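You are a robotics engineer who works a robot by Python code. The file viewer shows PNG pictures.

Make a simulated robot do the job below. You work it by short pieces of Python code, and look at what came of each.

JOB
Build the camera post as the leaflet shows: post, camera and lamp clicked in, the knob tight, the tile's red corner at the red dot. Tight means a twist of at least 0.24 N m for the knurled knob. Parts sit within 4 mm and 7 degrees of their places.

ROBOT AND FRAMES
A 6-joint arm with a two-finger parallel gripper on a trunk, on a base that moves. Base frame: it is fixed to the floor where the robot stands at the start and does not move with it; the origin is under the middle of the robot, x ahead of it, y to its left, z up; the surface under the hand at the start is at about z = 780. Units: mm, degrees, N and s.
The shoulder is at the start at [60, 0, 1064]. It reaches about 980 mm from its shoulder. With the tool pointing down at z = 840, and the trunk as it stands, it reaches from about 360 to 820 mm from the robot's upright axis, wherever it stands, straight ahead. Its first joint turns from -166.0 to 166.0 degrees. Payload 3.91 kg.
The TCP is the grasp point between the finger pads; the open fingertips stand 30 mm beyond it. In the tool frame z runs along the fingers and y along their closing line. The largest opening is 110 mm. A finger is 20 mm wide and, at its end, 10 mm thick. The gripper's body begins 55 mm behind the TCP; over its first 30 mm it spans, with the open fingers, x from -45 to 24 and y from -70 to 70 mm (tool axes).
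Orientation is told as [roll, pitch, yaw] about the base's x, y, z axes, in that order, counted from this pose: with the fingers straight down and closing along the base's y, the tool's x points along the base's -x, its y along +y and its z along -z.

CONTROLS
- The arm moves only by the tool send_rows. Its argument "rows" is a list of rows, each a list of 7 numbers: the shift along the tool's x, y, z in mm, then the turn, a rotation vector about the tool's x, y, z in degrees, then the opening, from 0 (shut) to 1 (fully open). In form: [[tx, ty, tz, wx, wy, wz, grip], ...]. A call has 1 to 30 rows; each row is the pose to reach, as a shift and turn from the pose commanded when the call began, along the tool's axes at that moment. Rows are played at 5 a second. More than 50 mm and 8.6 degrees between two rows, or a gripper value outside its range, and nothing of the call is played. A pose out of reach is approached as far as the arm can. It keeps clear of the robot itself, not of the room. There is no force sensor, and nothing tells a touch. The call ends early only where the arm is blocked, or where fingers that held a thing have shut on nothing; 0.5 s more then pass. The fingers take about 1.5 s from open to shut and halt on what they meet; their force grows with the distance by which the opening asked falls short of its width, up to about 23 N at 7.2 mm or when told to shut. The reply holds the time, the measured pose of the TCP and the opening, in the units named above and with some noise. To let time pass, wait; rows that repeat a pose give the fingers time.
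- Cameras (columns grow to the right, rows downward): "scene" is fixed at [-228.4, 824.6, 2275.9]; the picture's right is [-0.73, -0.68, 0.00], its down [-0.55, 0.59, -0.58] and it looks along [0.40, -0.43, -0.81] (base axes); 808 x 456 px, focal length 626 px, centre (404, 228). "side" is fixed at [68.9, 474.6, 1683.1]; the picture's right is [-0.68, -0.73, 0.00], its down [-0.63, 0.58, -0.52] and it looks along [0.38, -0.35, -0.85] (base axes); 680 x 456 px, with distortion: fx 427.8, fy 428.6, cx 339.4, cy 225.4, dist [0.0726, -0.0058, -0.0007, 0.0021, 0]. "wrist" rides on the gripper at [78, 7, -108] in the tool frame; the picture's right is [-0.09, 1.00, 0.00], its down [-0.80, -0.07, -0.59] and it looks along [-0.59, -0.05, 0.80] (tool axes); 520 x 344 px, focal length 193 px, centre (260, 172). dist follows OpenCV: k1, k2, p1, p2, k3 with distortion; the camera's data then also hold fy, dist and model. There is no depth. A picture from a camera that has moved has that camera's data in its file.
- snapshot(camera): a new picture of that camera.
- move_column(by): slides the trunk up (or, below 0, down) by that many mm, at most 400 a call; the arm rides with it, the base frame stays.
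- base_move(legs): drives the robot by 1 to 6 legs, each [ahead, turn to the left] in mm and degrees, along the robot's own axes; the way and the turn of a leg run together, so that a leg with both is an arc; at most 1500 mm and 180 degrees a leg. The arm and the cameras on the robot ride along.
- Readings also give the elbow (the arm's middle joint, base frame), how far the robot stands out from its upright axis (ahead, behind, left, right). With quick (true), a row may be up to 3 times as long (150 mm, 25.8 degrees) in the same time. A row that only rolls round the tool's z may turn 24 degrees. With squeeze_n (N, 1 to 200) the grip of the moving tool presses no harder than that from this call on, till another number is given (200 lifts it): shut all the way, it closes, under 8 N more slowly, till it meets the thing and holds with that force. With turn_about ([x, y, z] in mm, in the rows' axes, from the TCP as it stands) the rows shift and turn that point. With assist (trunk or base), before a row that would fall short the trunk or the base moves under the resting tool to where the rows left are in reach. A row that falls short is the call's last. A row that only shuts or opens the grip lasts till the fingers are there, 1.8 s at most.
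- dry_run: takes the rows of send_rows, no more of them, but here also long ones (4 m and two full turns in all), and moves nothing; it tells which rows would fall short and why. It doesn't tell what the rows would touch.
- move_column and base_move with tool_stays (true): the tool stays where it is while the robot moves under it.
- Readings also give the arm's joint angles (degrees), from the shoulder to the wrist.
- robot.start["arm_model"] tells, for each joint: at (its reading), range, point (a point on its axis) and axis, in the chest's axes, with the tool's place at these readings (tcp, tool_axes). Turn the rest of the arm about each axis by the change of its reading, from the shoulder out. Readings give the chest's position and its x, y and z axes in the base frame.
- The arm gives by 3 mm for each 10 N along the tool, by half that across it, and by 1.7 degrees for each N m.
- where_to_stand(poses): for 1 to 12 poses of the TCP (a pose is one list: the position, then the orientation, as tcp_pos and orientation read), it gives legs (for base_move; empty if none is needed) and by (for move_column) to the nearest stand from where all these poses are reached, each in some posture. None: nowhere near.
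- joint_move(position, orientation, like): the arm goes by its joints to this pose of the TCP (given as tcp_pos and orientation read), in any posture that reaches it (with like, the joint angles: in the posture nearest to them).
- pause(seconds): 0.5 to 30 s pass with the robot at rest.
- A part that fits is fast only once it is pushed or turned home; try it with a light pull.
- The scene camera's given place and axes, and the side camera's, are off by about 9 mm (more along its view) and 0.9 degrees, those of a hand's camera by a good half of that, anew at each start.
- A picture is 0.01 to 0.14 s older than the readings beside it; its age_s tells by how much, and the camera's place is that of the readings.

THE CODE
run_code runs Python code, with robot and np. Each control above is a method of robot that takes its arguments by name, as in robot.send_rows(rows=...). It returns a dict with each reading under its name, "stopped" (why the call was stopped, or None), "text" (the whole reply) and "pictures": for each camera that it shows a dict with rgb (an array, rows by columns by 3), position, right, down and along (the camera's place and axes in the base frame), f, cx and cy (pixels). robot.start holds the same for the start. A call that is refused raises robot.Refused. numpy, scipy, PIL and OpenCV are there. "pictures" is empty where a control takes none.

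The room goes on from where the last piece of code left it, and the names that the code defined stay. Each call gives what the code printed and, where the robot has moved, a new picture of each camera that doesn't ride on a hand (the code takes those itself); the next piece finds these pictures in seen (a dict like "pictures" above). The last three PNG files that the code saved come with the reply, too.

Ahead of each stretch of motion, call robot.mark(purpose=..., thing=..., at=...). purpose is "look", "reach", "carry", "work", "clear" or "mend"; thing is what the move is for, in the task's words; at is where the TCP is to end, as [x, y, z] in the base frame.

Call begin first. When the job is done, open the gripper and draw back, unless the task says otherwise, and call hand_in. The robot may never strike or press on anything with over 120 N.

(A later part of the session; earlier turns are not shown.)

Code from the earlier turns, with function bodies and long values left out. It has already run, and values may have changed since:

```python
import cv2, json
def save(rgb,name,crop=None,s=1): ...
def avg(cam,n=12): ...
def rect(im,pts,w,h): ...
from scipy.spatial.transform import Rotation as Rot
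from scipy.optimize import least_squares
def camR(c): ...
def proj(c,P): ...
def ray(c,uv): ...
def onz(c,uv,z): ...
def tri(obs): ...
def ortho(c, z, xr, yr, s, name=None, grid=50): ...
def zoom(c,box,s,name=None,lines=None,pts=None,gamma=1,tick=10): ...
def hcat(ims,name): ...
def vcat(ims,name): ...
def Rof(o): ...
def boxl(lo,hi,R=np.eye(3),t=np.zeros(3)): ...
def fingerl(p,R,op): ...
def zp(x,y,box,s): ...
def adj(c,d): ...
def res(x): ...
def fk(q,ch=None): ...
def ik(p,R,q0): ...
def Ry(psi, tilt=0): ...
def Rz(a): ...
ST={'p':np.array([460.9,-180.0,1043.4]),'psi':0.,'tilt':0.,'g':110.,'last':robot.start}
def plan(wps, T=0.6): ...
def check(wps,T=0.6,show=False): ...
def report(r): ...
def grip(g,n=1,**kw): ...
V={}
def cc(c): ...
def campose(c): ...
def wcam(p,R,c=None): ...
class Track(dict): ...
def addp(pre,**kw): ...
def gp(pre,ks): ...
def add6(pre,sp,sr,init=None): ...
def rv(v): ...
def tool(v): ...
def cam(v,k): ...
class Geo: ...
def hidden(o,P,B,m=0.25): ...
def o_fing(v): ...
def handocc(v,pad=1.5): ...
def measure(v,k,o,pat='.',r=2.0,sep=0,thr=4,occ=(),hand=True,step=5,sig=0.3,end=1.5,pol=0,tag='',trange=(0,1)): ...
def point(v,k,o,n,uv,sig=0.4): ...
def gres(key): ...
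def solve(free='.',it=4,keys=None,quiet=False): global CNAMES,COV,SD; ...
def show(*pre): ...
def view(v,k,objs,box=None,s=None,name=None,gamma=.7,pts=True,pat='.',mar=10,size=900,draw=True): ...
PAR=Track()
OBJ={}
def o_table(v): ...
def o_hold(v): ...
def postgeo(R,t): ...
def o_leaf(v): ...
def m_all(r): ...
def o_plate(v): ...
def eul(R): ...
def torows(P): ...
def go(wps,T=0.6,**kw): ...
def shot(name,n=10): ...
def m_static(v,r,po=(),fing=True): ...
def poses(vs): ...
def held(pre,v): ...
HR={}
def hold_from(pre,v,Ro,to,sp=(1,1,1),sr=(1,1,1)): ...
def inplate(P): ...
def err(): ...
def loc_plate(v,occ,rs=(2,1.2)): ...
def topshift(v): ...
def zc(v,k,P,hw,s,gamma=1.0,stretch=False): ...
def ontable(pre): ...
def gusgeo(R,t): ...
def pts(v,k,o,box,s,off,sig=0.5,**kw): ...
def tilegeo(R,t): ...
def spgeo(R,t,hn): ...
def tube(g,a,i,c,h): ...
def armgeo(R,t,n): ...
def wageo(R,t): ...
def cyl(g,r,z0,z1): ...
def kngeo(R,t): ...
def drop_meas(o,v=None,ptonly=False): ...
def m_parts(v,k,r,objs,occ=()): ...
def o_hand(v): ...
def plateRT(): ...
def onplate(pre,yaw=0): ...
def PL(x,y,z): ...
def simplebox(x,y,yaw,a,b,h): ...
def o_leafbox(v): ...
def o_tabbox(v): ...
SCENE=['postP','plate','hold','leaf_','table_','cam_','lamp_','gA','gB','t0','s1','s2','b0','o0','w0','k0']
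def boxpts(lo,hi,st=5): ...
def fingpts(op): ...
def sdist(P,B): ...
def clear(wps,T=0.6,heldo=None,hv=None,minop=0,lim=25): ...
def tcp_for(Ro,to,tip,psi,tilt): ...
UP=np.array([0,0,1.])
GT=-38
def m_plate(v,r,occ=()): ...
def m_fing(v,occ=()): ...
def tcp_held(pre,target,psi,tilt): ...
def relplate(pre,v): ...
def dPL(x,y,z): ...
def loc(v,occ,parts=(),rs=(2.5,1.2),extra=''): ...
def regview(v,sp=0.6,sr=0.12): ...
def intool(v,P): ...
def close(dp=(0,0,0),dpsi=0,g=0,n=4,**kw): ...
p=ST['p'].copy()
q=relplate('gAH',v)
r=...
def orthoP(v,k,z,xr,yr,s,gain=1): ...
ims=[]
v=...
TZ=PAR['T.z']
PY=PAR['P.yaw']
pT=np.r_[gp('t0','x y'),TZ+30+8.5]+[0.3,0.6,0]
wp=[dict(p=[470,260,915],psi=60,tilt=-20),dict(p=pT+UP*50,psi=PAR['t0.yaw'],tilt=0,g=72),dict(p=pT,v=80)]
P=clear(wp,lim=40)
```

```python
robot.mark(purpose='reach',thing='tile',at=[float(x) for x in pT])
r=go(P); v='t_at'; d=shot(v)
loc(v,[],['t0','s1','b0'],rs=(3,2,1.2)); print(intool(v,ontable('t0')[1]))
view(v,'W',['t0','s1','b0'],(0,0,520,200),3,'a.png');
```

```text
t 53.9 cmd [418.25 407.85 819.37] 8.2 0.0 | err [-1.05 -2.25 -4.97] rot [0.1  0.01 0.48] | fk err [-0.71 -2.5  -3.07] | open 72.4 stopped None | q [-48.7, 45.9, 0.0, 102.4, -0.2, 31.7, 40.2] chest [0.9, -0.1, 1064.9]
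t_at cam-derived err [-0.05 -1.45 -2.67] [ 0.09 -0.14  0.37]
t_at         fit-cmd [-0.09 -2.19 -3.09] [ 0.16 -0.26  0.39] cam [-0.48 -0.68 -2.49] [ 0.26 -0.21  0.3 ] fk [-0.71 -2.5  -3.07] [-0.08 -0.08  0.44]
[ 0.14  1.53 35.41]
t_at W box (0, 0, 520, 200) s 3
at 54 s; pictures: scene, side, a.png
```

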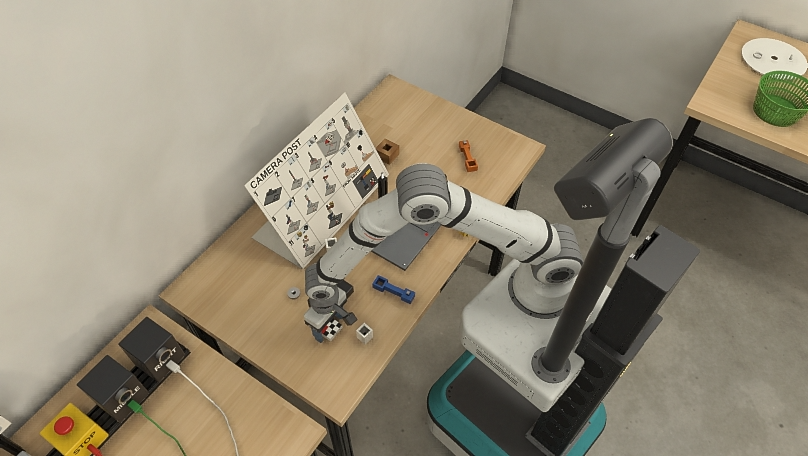

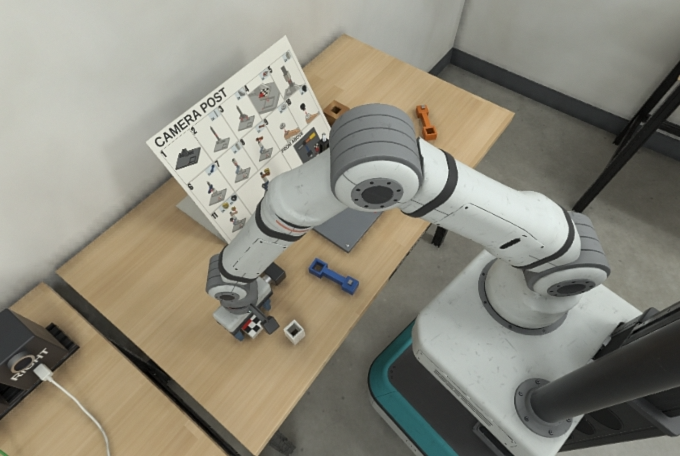

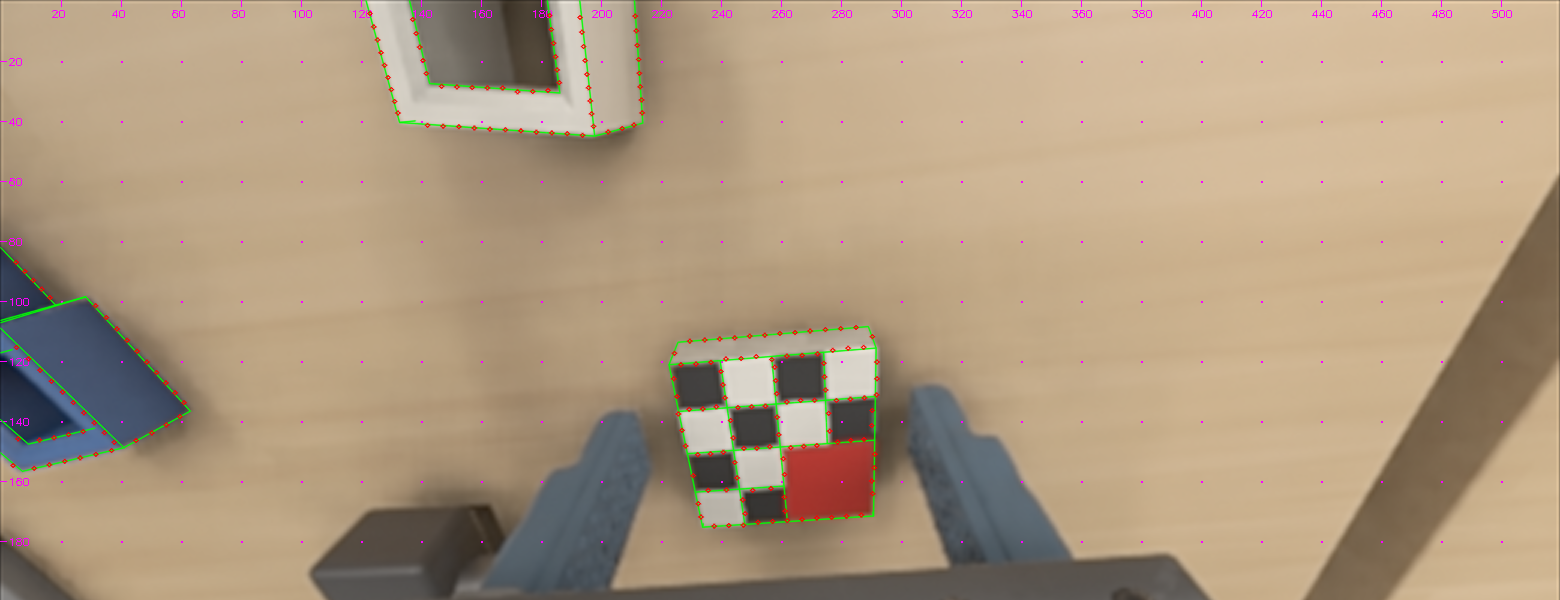

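```python
r=close([-0.2,1.5,2.0],-0.3,n=4); v='t_grip'; d=shot(v)
loc(v,['t0'],['s1','b0'])
hold_from('tH',v,*ontable('t0'),(.7,1,.5),(.5,.5,.5)); HR['tH']=Ry(0,0).T; addp('tH',y=(0,.4)); OBJ['tH']=lambda v:tilegeo(*held('tH',v))
for r_ in(2,1.2): m_parts(v,'W',r_,['tH']); solve('tH',it=2)
solve(it=2); show('W','T','tH','tile'); print(held('tH',v)[1]); SCENE.remove('t0')
FREE=['post_at2','post_over','post_rel','gB_at','gB_over','gB_rel','gA_at','gA_over','gA_rel','t_at']; poses(FREE+[v])
def fit_off(vs):
    c0=np.array([500,100,900.])
    def f(x): 
        R=rv(x[3:]); return np.concatenate([np.r_[(R@(V[v]['pc']-c0)+c0+x[:3]-tool(v)[0])/0.7,Rot.from_matrix(R@V[v]['Rc']@tool(v)[1].T).as_rotvec(degrees=True)/0.15] for v in vs])
    s=least_squares(f,np.zeros(6)); print(s.x,np.std(s.fun)); return rv(s.x[3:]),c0+s.x[:3]-rv(s.x[3:])@c0
Re,te=fit_off(FREE)
```

```text
t 55.1 cmd [418.05 409.35 821.37] 7.9 0.0 | err [-0.85 -0.95 -4.27] rot [-0.08 -0.11  0.38] | fk err [-0.2  -2.22 -3.88] | open 48.8 stopped None | q [-48.8, 45.9, 0.0, 102.1, -0.2, 32.0, 40.7] chest [0.9, -0.1, 1064.9]
t_grip cam-derived err [ 0.56 -1.6  -3.93] [ 0.04 -0.09  0.29]
t_grip       fit-cmd [ 0.03 -1.75 -4.  ] [ 0.06 -0.14  0.4 ] cam [ 0.32 -1.74 -5.66] [ 0.17 -0.09  0.24] fk [-0.2  -2.22 -3.88] [-0.08 -0.08  0.34]
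n 88 med|r| 1.07 step 0.073
n 89 med|r| 1.13 step 0.021
n 4603 med|r| 0.32 step 0.097
W x=2.31(0.08) y=4.74(0.15) z=-3.10(0.31) a=0.00(0.04) b=-0.23(0.03) c=0.18(0.03)
T z=780.66(0.32) yaw=9.49(0.09) x=396.86(0.67) y=-528.00(0.61) d=609.99(30.00) w=1090.00(60.00)
tH x=0.46(0.22) y=0.16(0.11) z=36.54(0.35) a=-0.00(0.33) b=0.45(0.29) c=-0.02(0.15)
tile a=24.82(0.04) h=15.44(0.13)
[417.92 407.88 780.92]
post_at2     fit-cmd [0.66 1.92 0.36] [ 0.1  -0.06  0.09] cam [1.51 2.59 0.2 ] [ 0.19 -0.15  0.07] fk [-0.34  0.8  -0.4 ] [-0.02 -0.1   0.2 ]
post_over    fit-cmd [-0.87  0.02 -0.7 ] [ 0.05 -0.17 -0.07] cam [-1.26  0.38 -1.58] [ 0.14 -0.17 -0.14] fk [-1.61 -0.67 -1.11] [-0.06 -0.21  0.05]
post_rel     fit-cmd [-0.02 -0.77 -1.15] [-0.21  0.02 -0.03] cam [-0.12 -0.45 -1.36] [-0.06  0.02 -0.03] fk [-1.25 -0.97 -1.25] [-0.31  0.06  0.07]
gB_at        fit-cmd [ 1.53 -1.46 -1.6 ] [-0.19  0.    0.24] cam [ 1.74 -1.68 -0.85] [-0.16 -0.08  0.06] fk [ 1.06 -1.99 -1.4 ] [-0.21  0.06  0.16]
gB_over      fit-cmd [ 0.32 -1.16 -1.04] [-0.21 -0.32  0.3 ] cam [-0.41 -1.24 -1.55] [-0.2  -0.3   0.18] fk [-0.55 -1.41 -1.38] [-0.2  -0.24  0.4 ]
gB_rel       fit-cmd [ 1.15 -1.09 -1.47] [-0.11 -0.33  0.38] cam [ 0.32 -1.53 -1.15] [-0.15 -0.29  0.19] fk [ 1.35 -2.01 -0.87] [-0.13 -0.32  0.42]
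gA_at        fit-cmd [-0.4  -0.93 -2.7 ] [-0.14 -0.36  0.12] cam [-1.83  0.65 -4.12] [-0.07 -0.38  0.06] fk [-1.   -1.5  -2.26] [-0.21 -0.38  0.25]
gA_over      fit-cmd [ 0.17 -0.61 -1.12] [-0.44  0.05  0.21] cam [-2.   -0.45 -0.94] [-0.45  0.01  0.17] fk [-0.68 -1.87 -1.43] [-0.63  0.06  0.41]
gA_rel       fit-cmd [ 0.06 -0.07 -1.19] [-0.12 -0.33  0.29] cam [-2.39  0.48 -1.83] [-0.17 -0.23  0.21] fk [-0.39 -0.84 -0.78] [-0.26 -0.29  0.36]
t_at         fit-cmd [ 0.11 -1.99 -3.13] [ 0.09 -0.2   0.39] cam [-0.48 -0.68 -2.49] [ 0.26 -0.21  0.3 ] fk [-0.71 -2.5  -3.07] [-0.08 -0.08  0.44]
t_grip       fit-cmd [ 0.27 -1.6  -3.91] [ 0.04 -0.13  0.37] cam [ 0.32 -1.74 -5.66] [ 0.17 -0.09  0.24] fk [-0.2  -2.22 -3.88] [-0.08 -0.08  0.34]
[ 0.24 -0.66 -1.44 -0.14 -0.2   0.19] 0.9144278784245775
at 55 s; pictures: scene, side
```

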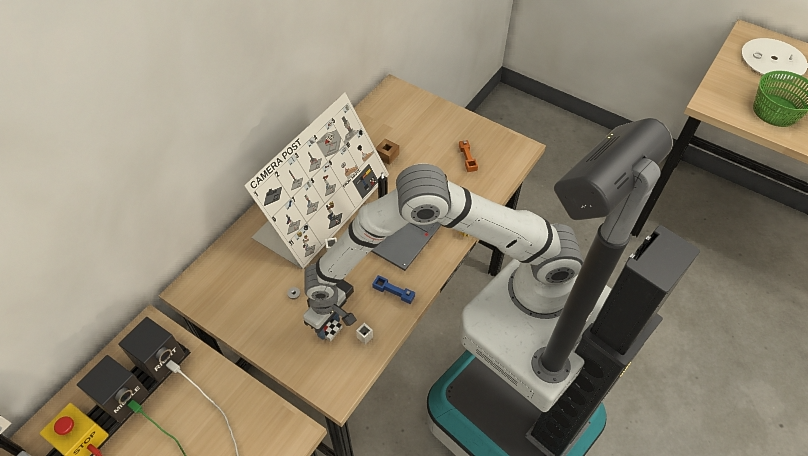

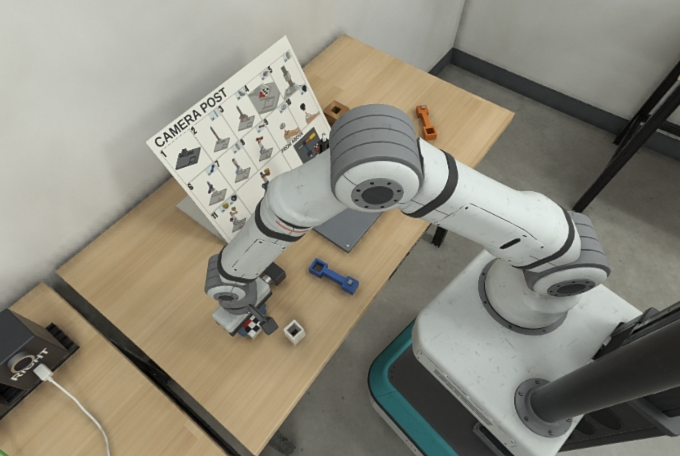

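```python
ST['p']=Re@ST['p']+te; ST['Rc']=Re@Ry(ST['psi'],ST['tilt']); PY=PAR['P.yaw']
FX,FY=-90.0,-79.8
wp=[dict(p=ST['p']+[0,-5,65],v=130),dict(p=tcp_held('tH',PL(FX-8,FY+15,55),PY+88,0),psi=PY+88,v=180),dict(p=tcp_held('tH',PL(FX,FY,23),PY+90,0),psi=PY+90,v=70)]
P=clear(wp,heldo='tH',hv='t_grip',minop=49,lim=35)
robot.mark(purpose='carry',thing='tile',at=[float(x) for x in tcp_held('tH',PL(FX,FY,11),PY+90,0)])
r=go(P); v='t_over'; d=shot(v)
ONP=['postP','gAP','gBP']
loc(v,ONP+['tH'],['b0','k0'],rs=(3,2,1.2)); m_parts(v,'W',1.5,['tH']); measure(v,'W','plate','k|ft',r=1,step=10,tag='f',thr=9,occ=['tH'])
solve(it=2); poses([v]); show('P','tH'); relplate('tH',v)
view(v,'W',['tH','plate'],(130,0,400,200),5.5,'a.png',gamma=.7);
```

```text
20 rows; q min [ -48.8    26.92    0.    101.9     0.01   19.95 -101.94] max [  2.61  45.25   0.   129.62   0.02  36.78  40.85] end [   2.61   32.68    0.    127.36    0.01   19.95 -101.94] max step [ 5.01  2.6   0.    4.03  0.    2.13 12.61]
{'fing-table_': (9.7, 1), 'held-table_': (3.0, 1), 'fing-cam_': (24.9, 8), 'held-cam_': (16.9, 9), 'hand-postP': (17.7, 14), 'held-plate': (6.9, 20), 'fing-plate': (13.6, 20)}
t 59.5 cmd [468.9  -19.37 840.2 ] 99.3 0.0 | err [ 0.6  -0.93 -0.7 ] rot [-0.03  0.2  -0.12] | fk err [ 0.84 -0.17  0.55] | open 48.8 stopped None | q [2.7, 32.8, 0.0, 127.3, 0.0, 20.0, -102.0] chest [0.8, -0.2, 1064.9]
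t_over cam-derived err [1.39 0.67 0.5 ] [ 0.06  0.18 -0.09]
t_over       fit-cmd [0.95 0.7  0.17] [ 0.05  0.26 -0.12] cam [ 0.36  0.91 -0.34] [ 0.12  0.26 -0.17] fk [ 0.84 -0.17  0.55] [ 0.    0.1  -0.02]
n 4761 med|r| 0.32 step 0.052
t_over       fit-cmd [1.01 0.54 0.16] [ 0.06  0.25 -0.09] cam [ 0.36  0.91 -0.34] [ 0.12  0.26 -0.17] fk [ 0.84 -0.17  0.55] [ 0.    0.1  -0.02]
P x=544.73(0.16) y=73.49(0.14) yaw=9.32(0.04) t=10.75(0.14) x0=-134.45(0.12) x1=45.16(0.08) y0=-129.83(0.12) y1=89.81(0.10) h=61.60(0.18) so=18.12(0.03) si=9.73(0.11) gl=68.00(4.00) gw=11.00(2.00) gh=9.23(0.18) gil=63.85(0.14) giw=6.27(0.04) fx=-89.98(0.10) fy=-79.72(0.10) fo=29.96(0.05) fi=26.66(0.06) fh=5.20(0.15) dx=-120.24(0.12) dy=-43.08(0.10) hc=3.11(0.28)
tH x=0.59(0.20) y=0.20(0.09) z=36.34(0.33) a=0.03(0.27) b=0.61(0.23) c=0.00(0.11)
tH t_over in plate [-89.15 -79.5   23.45] yaw,pitch,roll [89.91  0.51  0.27] up [0.27 0.51]
t_over W box (130, 0, 400, 200) s 5.5
at 60 s; pictures: scene, side, a.png
```

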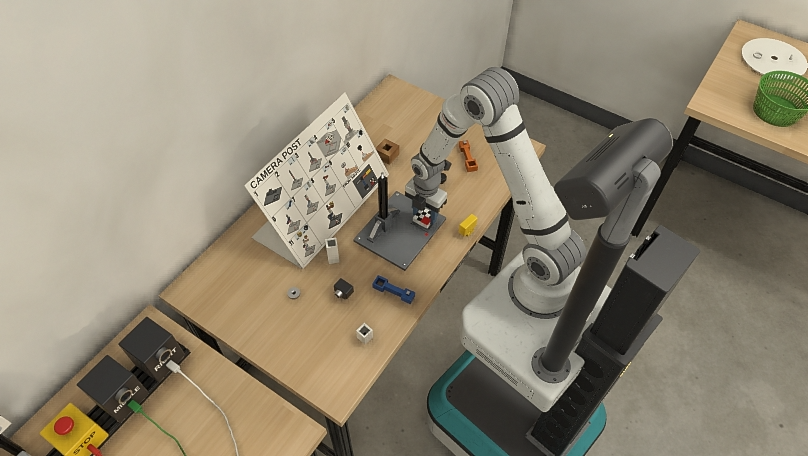

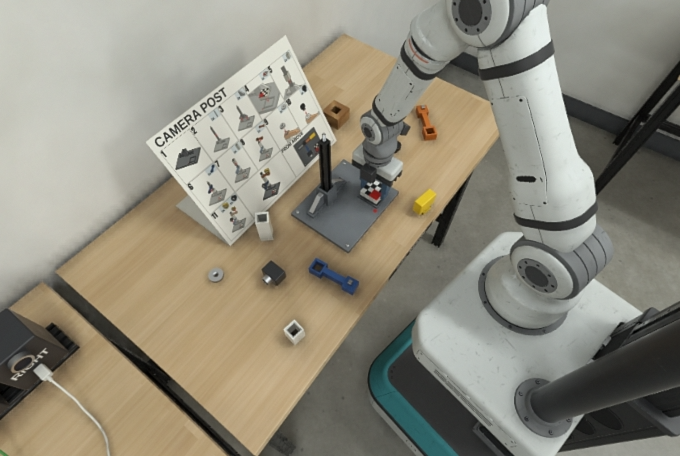

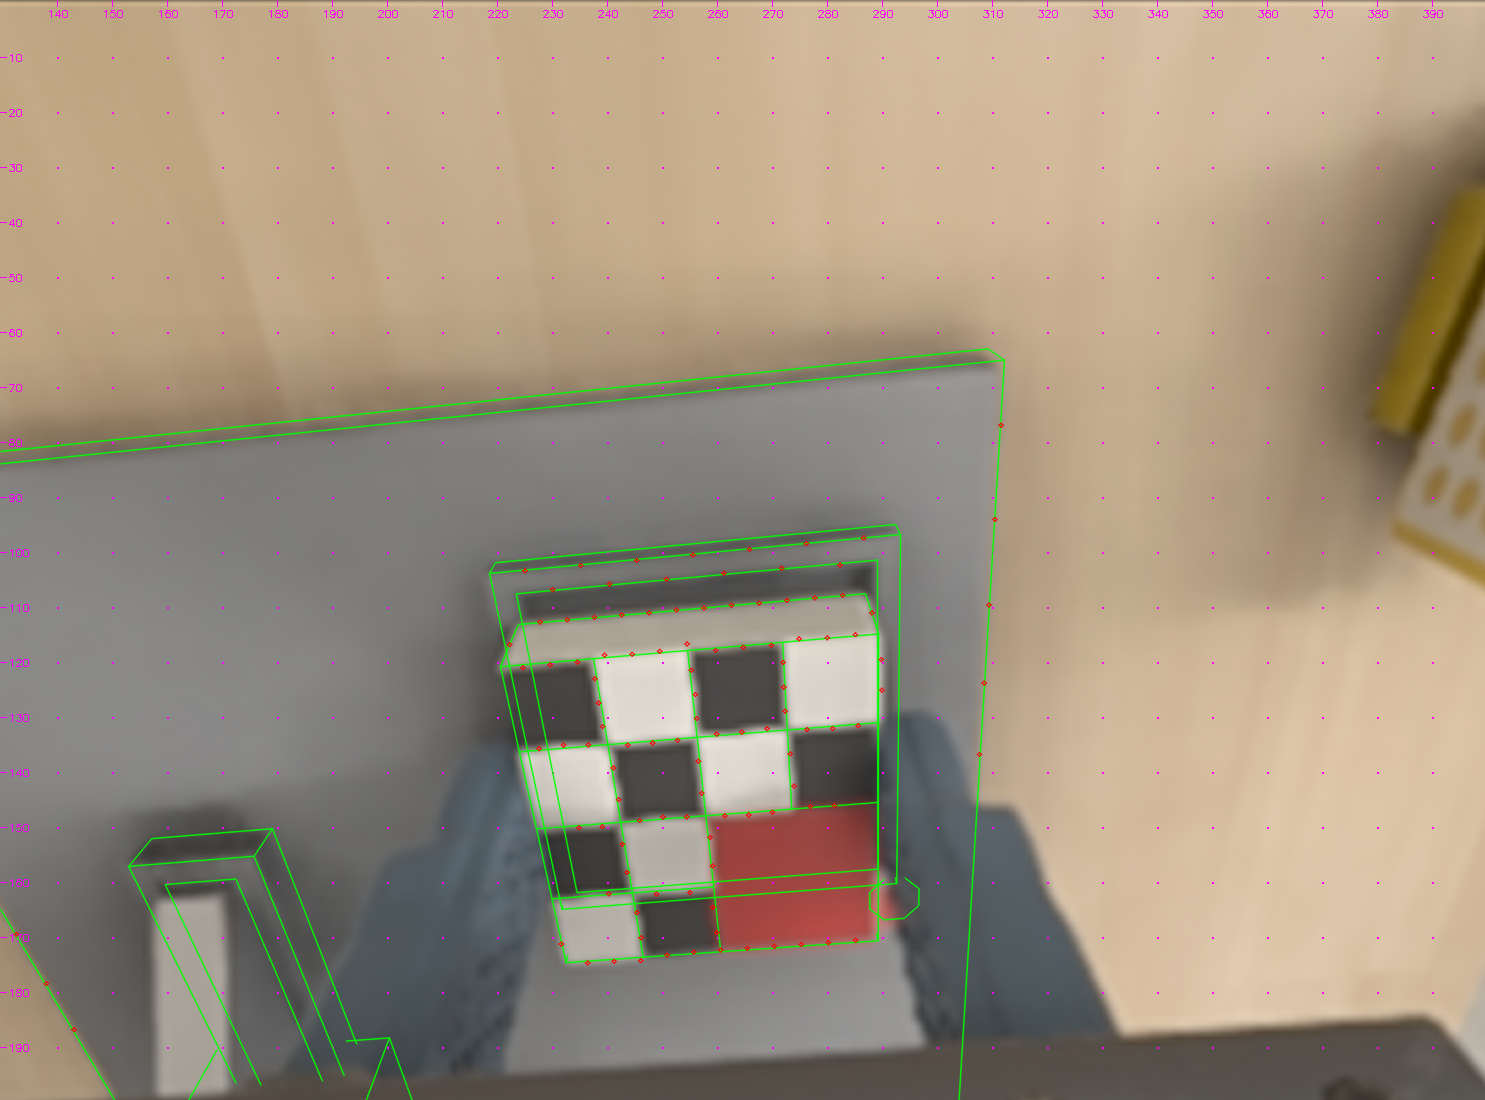

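```python
p=ST['p'].copy()
r=go([dict(p=p+dPL(-0.8,-0.25,-3),v=15),dict(p=p+dPL(-0.8,-0.25,-12.6),v=25)],T=0.4)
v='t_in'; d=shot(v); loc(v,ONP+['tH'],['k0']); measure(v,'W','plate','ft',r=1.5,step=10,tag='f',thr=6,occ=['tH']); solve('v_t_in',quiet=True); q=relplate('tH',v)
if q[2]<13 and not r['stopped']:
    addp('tP',x=(FX,1),y=(FY,1),z=(11,1),a=(0,.5),b=(0,.5),c=(0,1.5)); OBJ['tP']=lambda v:tilegeo(*onplate('tP',90)); SCENE.append('tP'); ONP.append('tP')
    pc=ST['p']+dPL(-15,0,70)
    robot.mark(purpose='clear',thing='tile',at=[float(x) for x in pc])
    r=grip(66)
    P=clear([dict(p=ST['p']+UP*25,v=110),dict(p=pc,v=130)],T=0.4); r=go(P); v='t_rel'; d=shot(v)
    loc(v,ONP,['tP','gBP','k0'],extra='|tP'); show('tP')
    view(v,'W',['tP','plate'],(0,0,520,200),3,'a.png',gamma=.7,draw=False)
```

```text
t 60.7 cmd [468.15 -19.75 827.6 ] 99.3 0.0 | err [-0.55 -1.15  0.8 ] rot [ 0.1   0.02 -0.02] | fk err [ 0.02 -1.32  1.99] | open 48.8 stopped None | q [3.0, 34.3, 0.0, 127.5, 0.3, 18.2, -102.6] chest [0.8, -0.0, 1065.0]
t_in cam-derived err [ 0.57 -0.59  2.09] [ 0.12  0.12 -0.08]
t_in         fit-cmd [ 0.67 -1.33  1.79] [0.18 0.06 0.11] cam [-1.48 -0.54  1.71] [ 0.16  0.24 -0.14] fk [ 0.02 -1.32  1.99] [ 0.09 -0.   -0.01]
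tH t_in in plate [-90.52 -81.4   12.73] yaw,pitch,roll [90.08  0.46  0.12] up [0.12 0.46]
t 61.5 cmd [468.15 -19.75 827.6 ] 99.3 0.0 | err [ 0.25 -0.55 -0.7 ] rot [ 0.1   0.02 -0.02] | fk err [-0.62 -1.49  0.92] | open 66.3 stopped None | q [3.0, 34.4, 0.0, 127.6, 0.3, 18.0, -102.6] chest [0.8, -0.2, 1064.9]
5 rows; q min [   2.67   23.42    0.    127.42    0.01   18.92 -102.45] max [   3.12   33.65    0.    129.79    0.01   26.79 -102.  ] end [   3.12   23.42    0.    129.79    0.01   26.79 -102.45] max step [0.18 3.72 0.   0.9  0.   2.81 0.18]
{'fing-plate': (3.8, 1), 'fing-table_': (18.9, 1), 'fing-tP': (7.2, 2)}
t 63.0 cmd [453.35 -22.18 897.6 ] 99.3 0.0 | err [-1.45 -0.62 -0.4 ] rot [ 0.11 -0.08 -0.02] | fk err [ 0.18 -0.3  -0.08] | open 66.3 stopped None | q [3.3, 23.5, 0.0, 130.0, 0.2, 26.4, -102.7] chest [0.9, -0.1, 1064.9]
t_rel cam-derived err [ 0.73  0.7  -0.13] [ 0.16 -0.01 -0.13]
t_rel        fit-cmd [ 0.11  0.61 -0.9 ] [ 0.18 -0.1  -0.01] cam [-0.93  1.24 -1.1 ] [ 0.23  0.07 -0.17] fk [ 0.18 -0.3  -0.08] [ 0.08 -0.1  -0.1 ]
tP x=-90.21(0.19) y=-79.94(0.29) z=11.14(0.58) a=0.47(0.38) b=-0.17(0.44) c=0.11(0.20)
t_rel W box (0, 0, 520, 200) s 3
at 63 s; pictures: scene, side, a.png
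```

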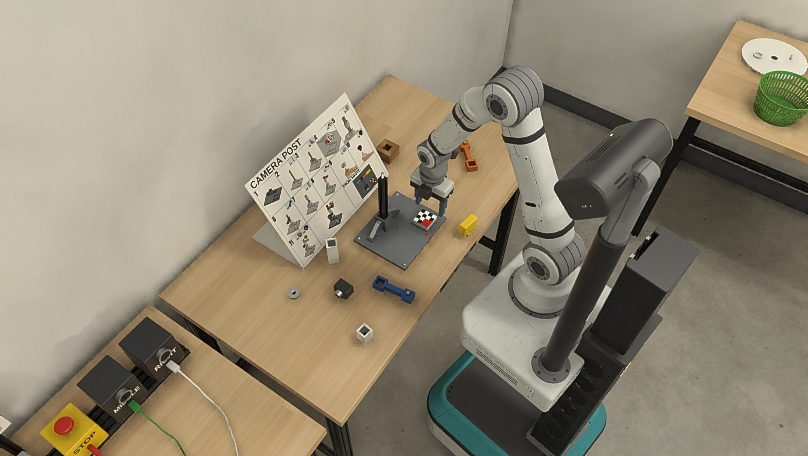

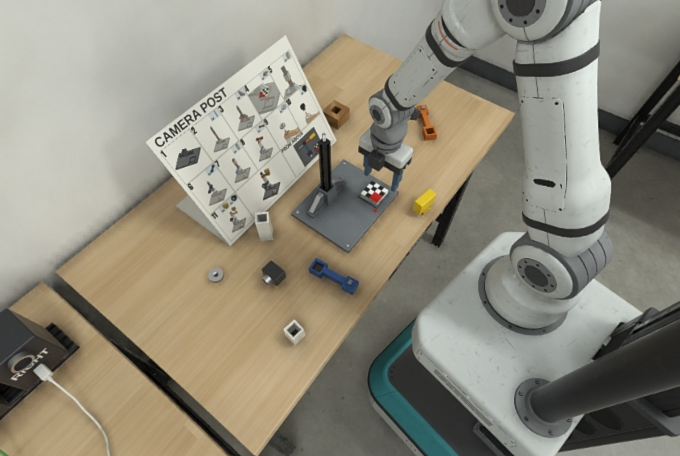

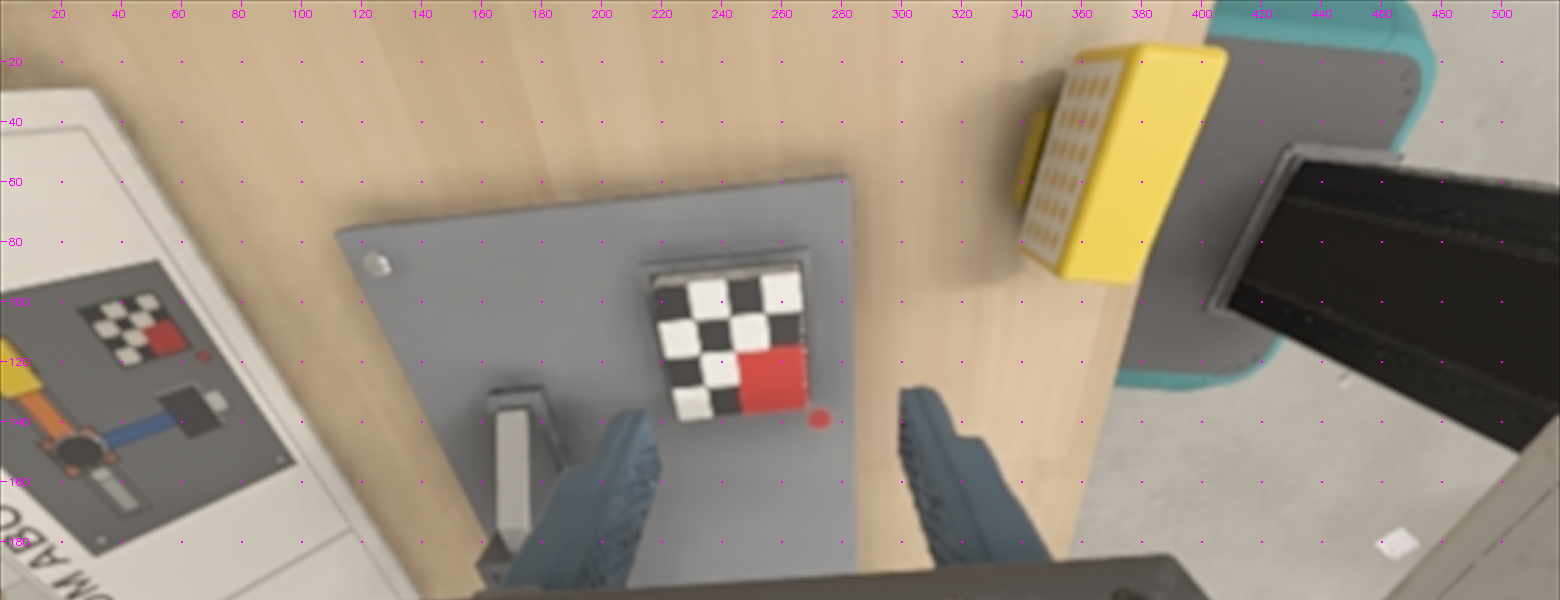

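```python
def leafview(v,k,ar,br,s):
    c=cam(v,k); g=o_leaf(v); A=np.arange(ar[1],ar[0],-1/s); B=np.arange(br[1],br[0],-1/s); Bm,Am=np.meshgrid(B,A)
    X=np.stack([Am,Bm,0*Am],-1)@g.R.T+g.t; uv=proj(c,X).astype(np.float32)
    im=cv2.remap(c['rgb'].astype(np.float32),uv[...,0],uv[...,1],cv2.INTER_CUBIC); im=(255*(np.clip(im,0,255)/255)**0.8).astype(np.uint8).copy(); cv2.putText(im,v,(3,14),0,0.5,(255,0,255),1); return im
def bestviews(a,b):
    out=[]
    for v in V:
        c=cam(v,'W'); g=o_leaf(v); X=g.w([a,b,0]); u=proj(c,X)
        if (X-c['position'])@c['along']>20 and 3<u[0]<517 and 3<u[1]<340 and not hidden(c['position'],X,handocc(v)):
            J=np.array([proj(c,g.w([a+1,b,0]))-u,proj(c,g.w([a,b+1,0]))-u]); out.append((round(float(np.sqrt(abs(np.linalg.det(J)))),2),v))
    return sorted(out)[::-1]
bv=bestviews(75,233); print(bv)
ims=[leafview(v,'W',(35,95),(215,280),7) for _,v in bv[:6]]; vcat([hcat(ims[:3],None),hcat(ims[3:],None)],'a.png')
bv=bestviews(75,362); print(bv)
ims=[leafview(v,'W',(30,95),(330,395),7) for _,v in bv[:5]]+[leafview('start','S',(30,95),(330,395),7)]; vcat([hcat(ims[:3],None),hcat(ims[3:],None)],'b.png');
```

```text
[(1.75, 'gA_in'), (1.52, 'gA_over'), (1.2, 'gB_rel'), (1.11, 'gA_rel'), (0.76, 'post_grip2'), (0.76, 'post_at2'), (0.59, 'post_pre'), (0.52, 'drop')]
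[(0.55, 'start'), (0.53, 'drop'), (0.51, 'post_over')]
at 63 s; pictures: a.png, b.png
```

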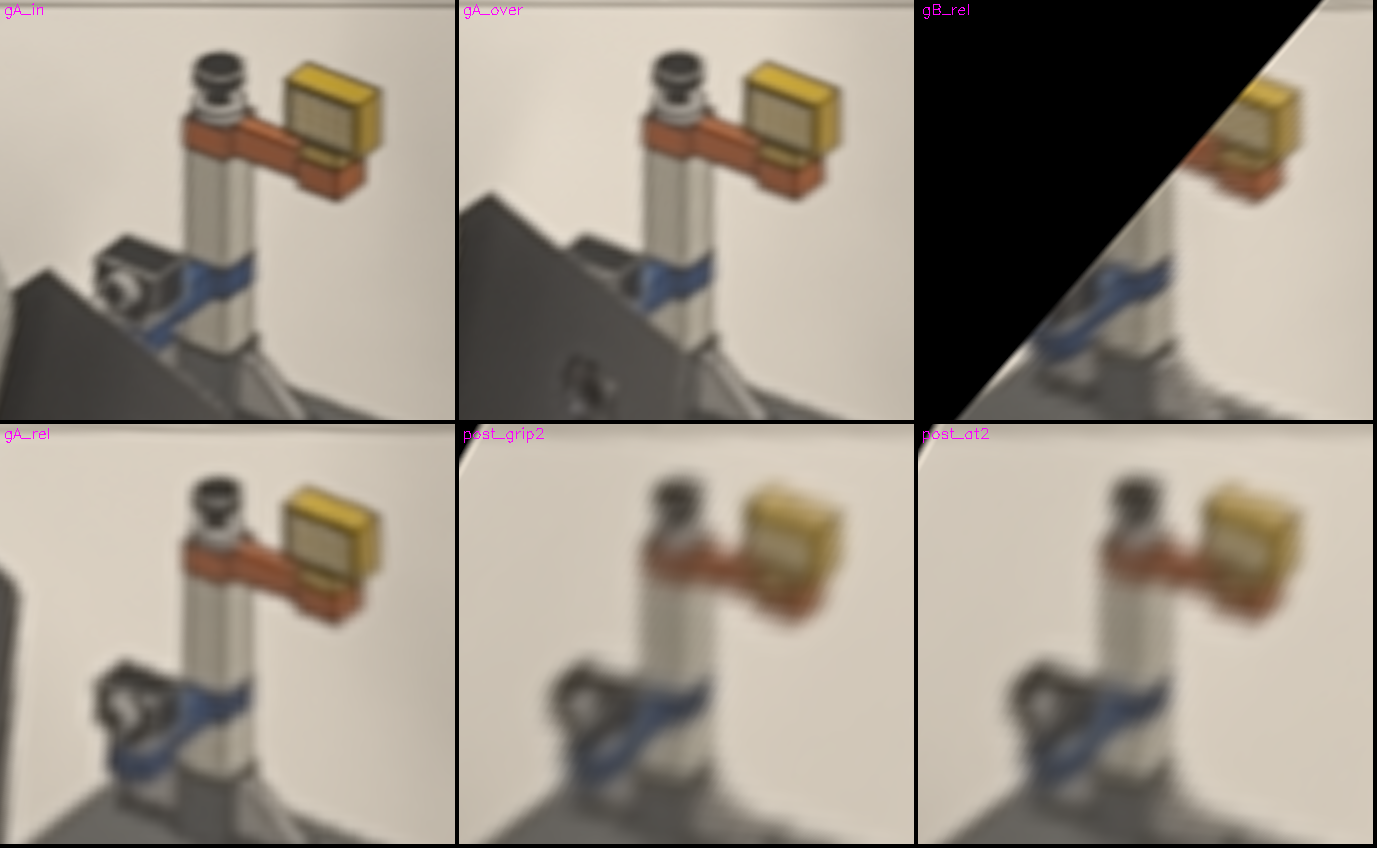

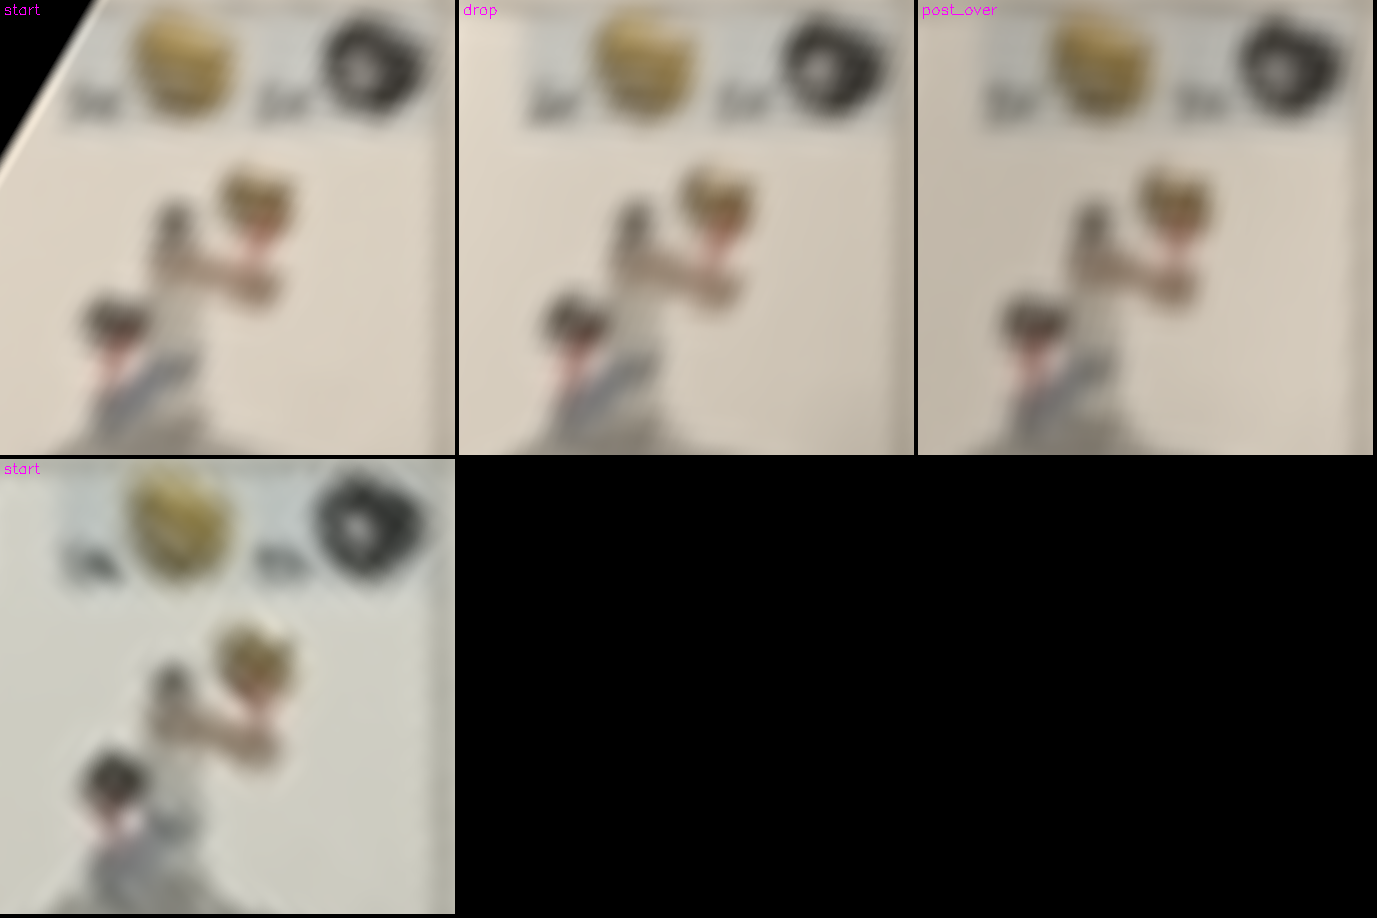

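```python
STT=-48; STIP=[-8,0,16]
Ro,to=ontable('s1'); psi=PAR['s1.yaw']+90; pS=tcp_for(Rz(psi),to,STIP,psi,STT)
wp=[dict(p=[415,60,915],tilt=-10),dict(p=pS+UP*60,psi=psi,tilt=STT,g=52),dict(p=pS,v=90)]
P=clear(wp,lim=40); print(robot.dry_run(rows=torows(P))['text'])
keep=dict(ST); ST.update(p=pS,psi=psi,tilt=STT,g=30.)
clear([dict(p=pS+UP*80),dict(p=tcp_for(Rz(PY+90),PL(0,0,260),STIP,PY+90,STT),psi=PY+90),dict(p=tcp_for(Rz(PY+90),PL(0,0,61),STIP,PY+90,STT))],lim=40); ST.update(keep)
```

```text
17 rows; q min [-62.49  19.56   0.    88.81 -29.5   26.22 -99.77] max [  1.88  58.09   0.   134.49  -1.6   80.83 -15.08] end [-62.49  58.09   0.    88.81 -20.72  78.36 -15.08] max step [ 8.39  5.02  0.    7.72  7.96  7.68 15.79]
{'fing-s1': (10.7, 14), 'fing-table_': (8.6, 17), 'hand-table_': (38.7, 17)}
every row is in reach
20 rows; q min [-62.49  26.     0.    89.1  -53.51  61.4  -46.88] max [-27.53  57.32   0.   107.56 -20.59  82.96 -15.26] end [-27.53  44.53   0.   107.11 -53.51  61.4  -30.92] max step [3.81 4.18 0.   2.93 2.85 3.23 4.13]
{'fing-table_': (10.9, 1), 'fing-s1': (-0.1, 1), 'fing-postP': (4.4, 15), 'hand-postP': (21.7, 20), 'fing-plate': (8.0, 20), 'fing-gBP': (24.5, 20), 'fing-gAP': (26.4, 20)}
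at 63 s; pictures: scene, side
```

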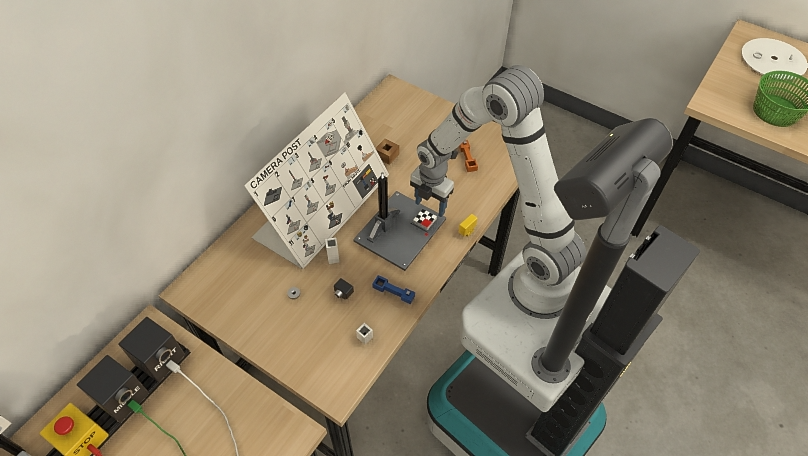

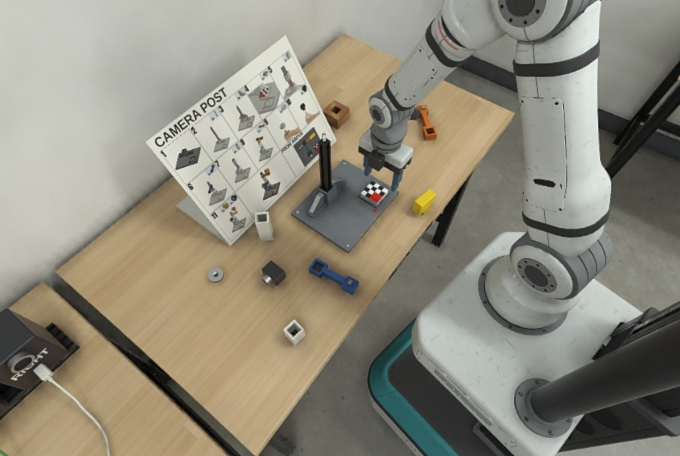

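```python
robot.mark(purpose='reach',thing='short spacer',at=[float(x) for x in pS])
r=go(P); v='s1_at'; d=shot(v)
loc(v,ONP,['s1','b0'],rs=(3,2,1.2))
def graspoff(v,want,psi):
    p,R=tool(v); e=want-p; yaw=np.degrees(np.arctan2(-R[0,1],R[1,1])); dy=(psi-yaw+180)%360-180; print('grasp offset',e,'dyaw',round(dy,2)); return e,dy
e,dy=graspoff(v,pS,psi)
view(v,'W',['s1','b0'],(0,0,520,200),3,'a.png');
```

```text
t 66.7 cmd [334.61 373.   816.65] 90.3 -48.0 | err [-3.21 -0.1  -2.95] rot [-0.1   0.13 -0.04] | fk err [-1.74 -0.73 -1.75] | open 52.9 stopped None | q [-62.6, 58.3, 0.0, 89.1, -20.5, 78.1, -15.0] chest [0.8, -0.0, 1064.9]
s1_at cam-derived err [-1.19  0.   -1.8 ] [-0.05  0.24 -0.23]
s1_at        fit-cmd [-0.8   0.24 -1.92] [-0.13  0.22 -0.12] cam [-2.17  0.07 -3.36] [ 0.04  0.25 -0.39] fk [-1.74 -0.73 -1.75] [-0.13  0.23 -0.07]
grasp offset [ 0.8  -0.24  1.92] dyaw 0.12
s1_at W box (0, 0, 520, 200) s 3
at 67 s; pictures: scene, side, a.png
```

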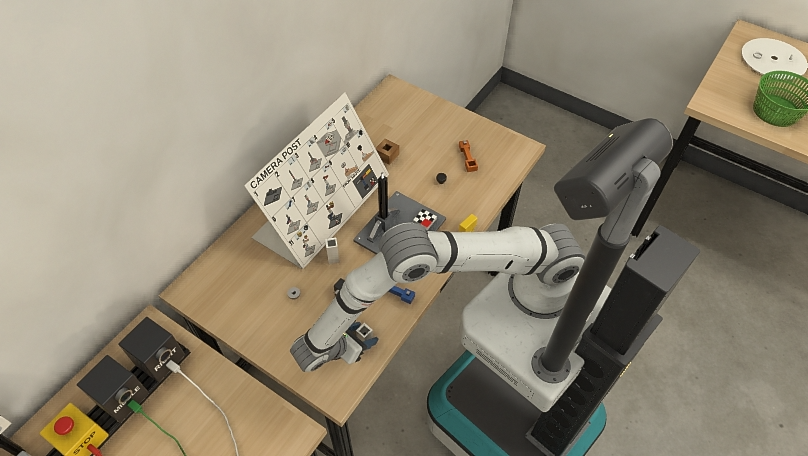

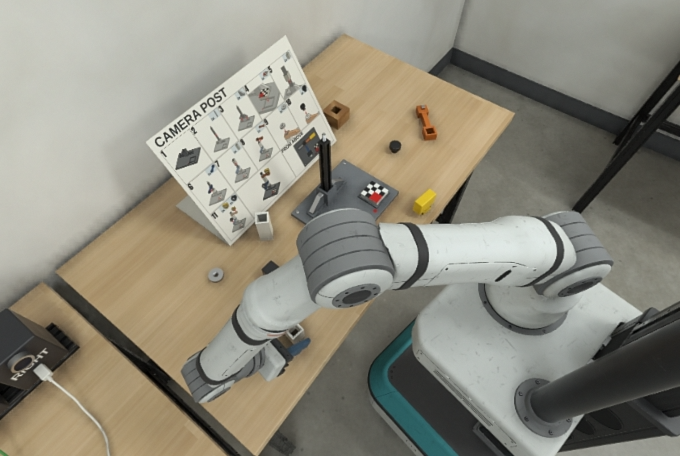

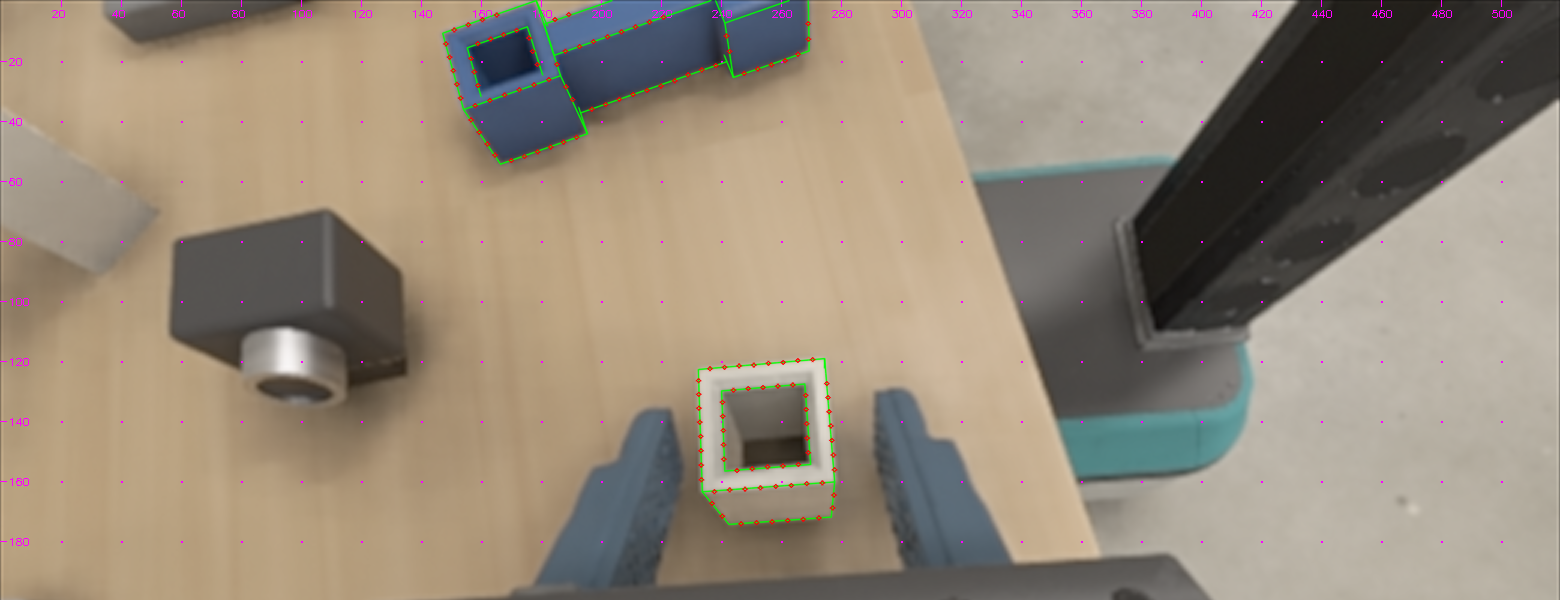

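```python
r=grip(0,n=2); v='s1_grip'; d=shot(v)
loc(v,ONP+['s1'],['b0'])
def take(pre,v,Ro,to,geo,rel_yaw=0,tilt=0):
    hold_from(pre,v,Ro,to,(.7,1,.7),(.4,.5,.4)); HR[pre]=Ry(0,tilt).T@Rz(rel_yaw); addp(pre,y=(0,.4)); OBJ[pre]=lambda v:geo(*held(pre,v))
    for r_ in(2,1.2): m_parts(v,'W',r_,[pre]); solve(pre,it=2,quiet=True)
    show(pre); print('origin',held(pre,v)[1])
take('s1H',v,*ontable('s1'),lambda R,t:spgeo(R,t,'h1'),0,STT); SCENE.remove('s1')
assert 27<r['opening']<32
wp=[dict(p=ST['p']+[3,-5,50],v=130),dict(p=tcp_held('s1H',PL(-25,50,268),PY+90,STT),psi=PY+90,v=190),dict(p=tcp_held('s1H',PL(0,0,270),PY+90,STT),v=120),dict(p=tcp_held('s1H',PL(0,0,232),PY+90,STT),v=55)]
P=clear(wp,heldo='s1H',hv=v,minop=30,lim=35)
```

```text
t 67.9 cmd [334.61 373.   816.65] 90.3 -48.0 | err [-3.11 -0.1  -3.05] rot [-0.1   0.13 -0.14] | fk err [-1.5  -0.17 -1.58] | open 29.6 stopped None | q [-62.6, 58.3, 0.0, 89.0, -20.5, 78.1, -15.0] chest [0.7, -0.1, 1064.9]
s1_grip cam-derived err [-0.95  0.37 -1.63] [ 0.    0.2  -0.23]
s1_grip      fit-cmd [-0.6   0.53 -1.6 ] [-0.04  0.21 -0.17] cam [-2.11  0.08 -3.46] [ 0.05  0.22 -0.39] fk [-1.5  -0.17 -1.58] [-0.05  0.18 -0.07]
s1H x=-15.73(0.19) y=0.07(0.22) z=33.47(0.30) a=-0.05(0.33) b=-0.14(0.21) c=-0.19(0.28)
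origin [333.84 359.16 780.97]
21 rows; q min [-62.45  23.87   0.    89.05 -47.21  74.1  -50.1 ] max [-27.53  57.59   0.   105.18 -20.73  80.74 -15.2 ] end [-27.53  27.09   0.   104.79 -47.21  74.1  -47.33] max step [3.1  3.42 0.   2.73 2.41 1.14 3.9 ]
{'fing-table_': (10.0, 1), 'held-table_': (3.4, 1), 'held-postP': (6.9, 21), 'fing-postP': (12.0, 20)}
at 68 s; pictures: scene, side
```

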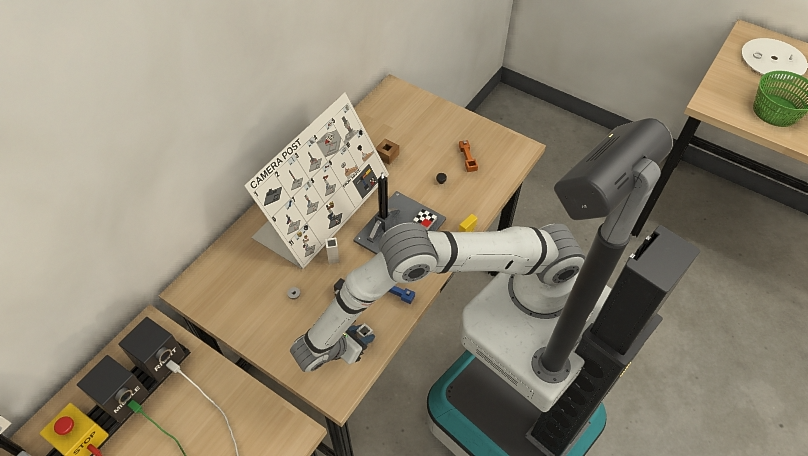

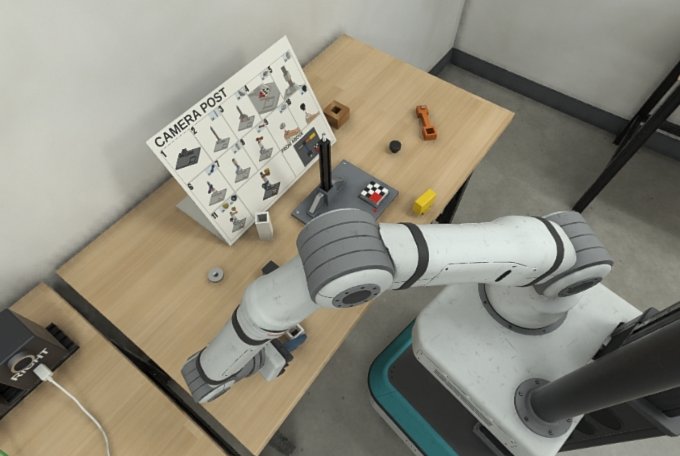

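```python
robot.mark(purpose='carry',thing='short spacer',at=[float(x) for x in tcp_held('s1H',PL(0,0,62),PY+90,STT)])
r=go(P); v='s1_over'; d=shot(v)
loc(v,ONP+['s1H'],['tP','b0','s2'],rs=(3,2,1.2)); m_parts(v,'W',1.5,['s1H']); relplate('s1H',v)
hcat([view(v,'W',['s1H','postP'],(215,80,300,190),8,gamma=.6,pts=False),view(v,'C',['s1H','postP'],(360,150,405,230),10,gamma=.6)],'a.png');
```

```text
t 72.5 cmd [ 542.48   87.66 1046.66] 99.3 -48.0 | err [ 0.72 -0.16  0.64] rot [-0.01  0.07  0.21] | fk err [ 0.18 -1.28  0.81] | open 29.6 stopped None | q [-27.4, 26.9, 0.0, 105.2, -47.4, 73.8, -47.3] chest [0.9, -0.1, 1064.9]
s1_over cam-derived err [ 0.73 -0.87  0.98] [0.02 0.03 0.03]
s1_over      fit-cmd [ 0.37 -0.42  0.52] [ 0.14  0.04 -0.07] cam [-0.8  -1.41  0.74] [ 0.04  0.07 -0.07] fk [ 0.18 -1.28  0.81] [ 0.01 -0.01  0.13]
s1H s1_over in plate [  0.27  -0.39 232.48] yaw,pitch,roll [89.73 -0.29 -0.03] up [-0.03 -0.29]
s1_over W box (215, 80, 300, 190) s 8
s1_over C box (360, 150, 405, 230) s 10
at 72 s; pictures: scene, side, a.png
```

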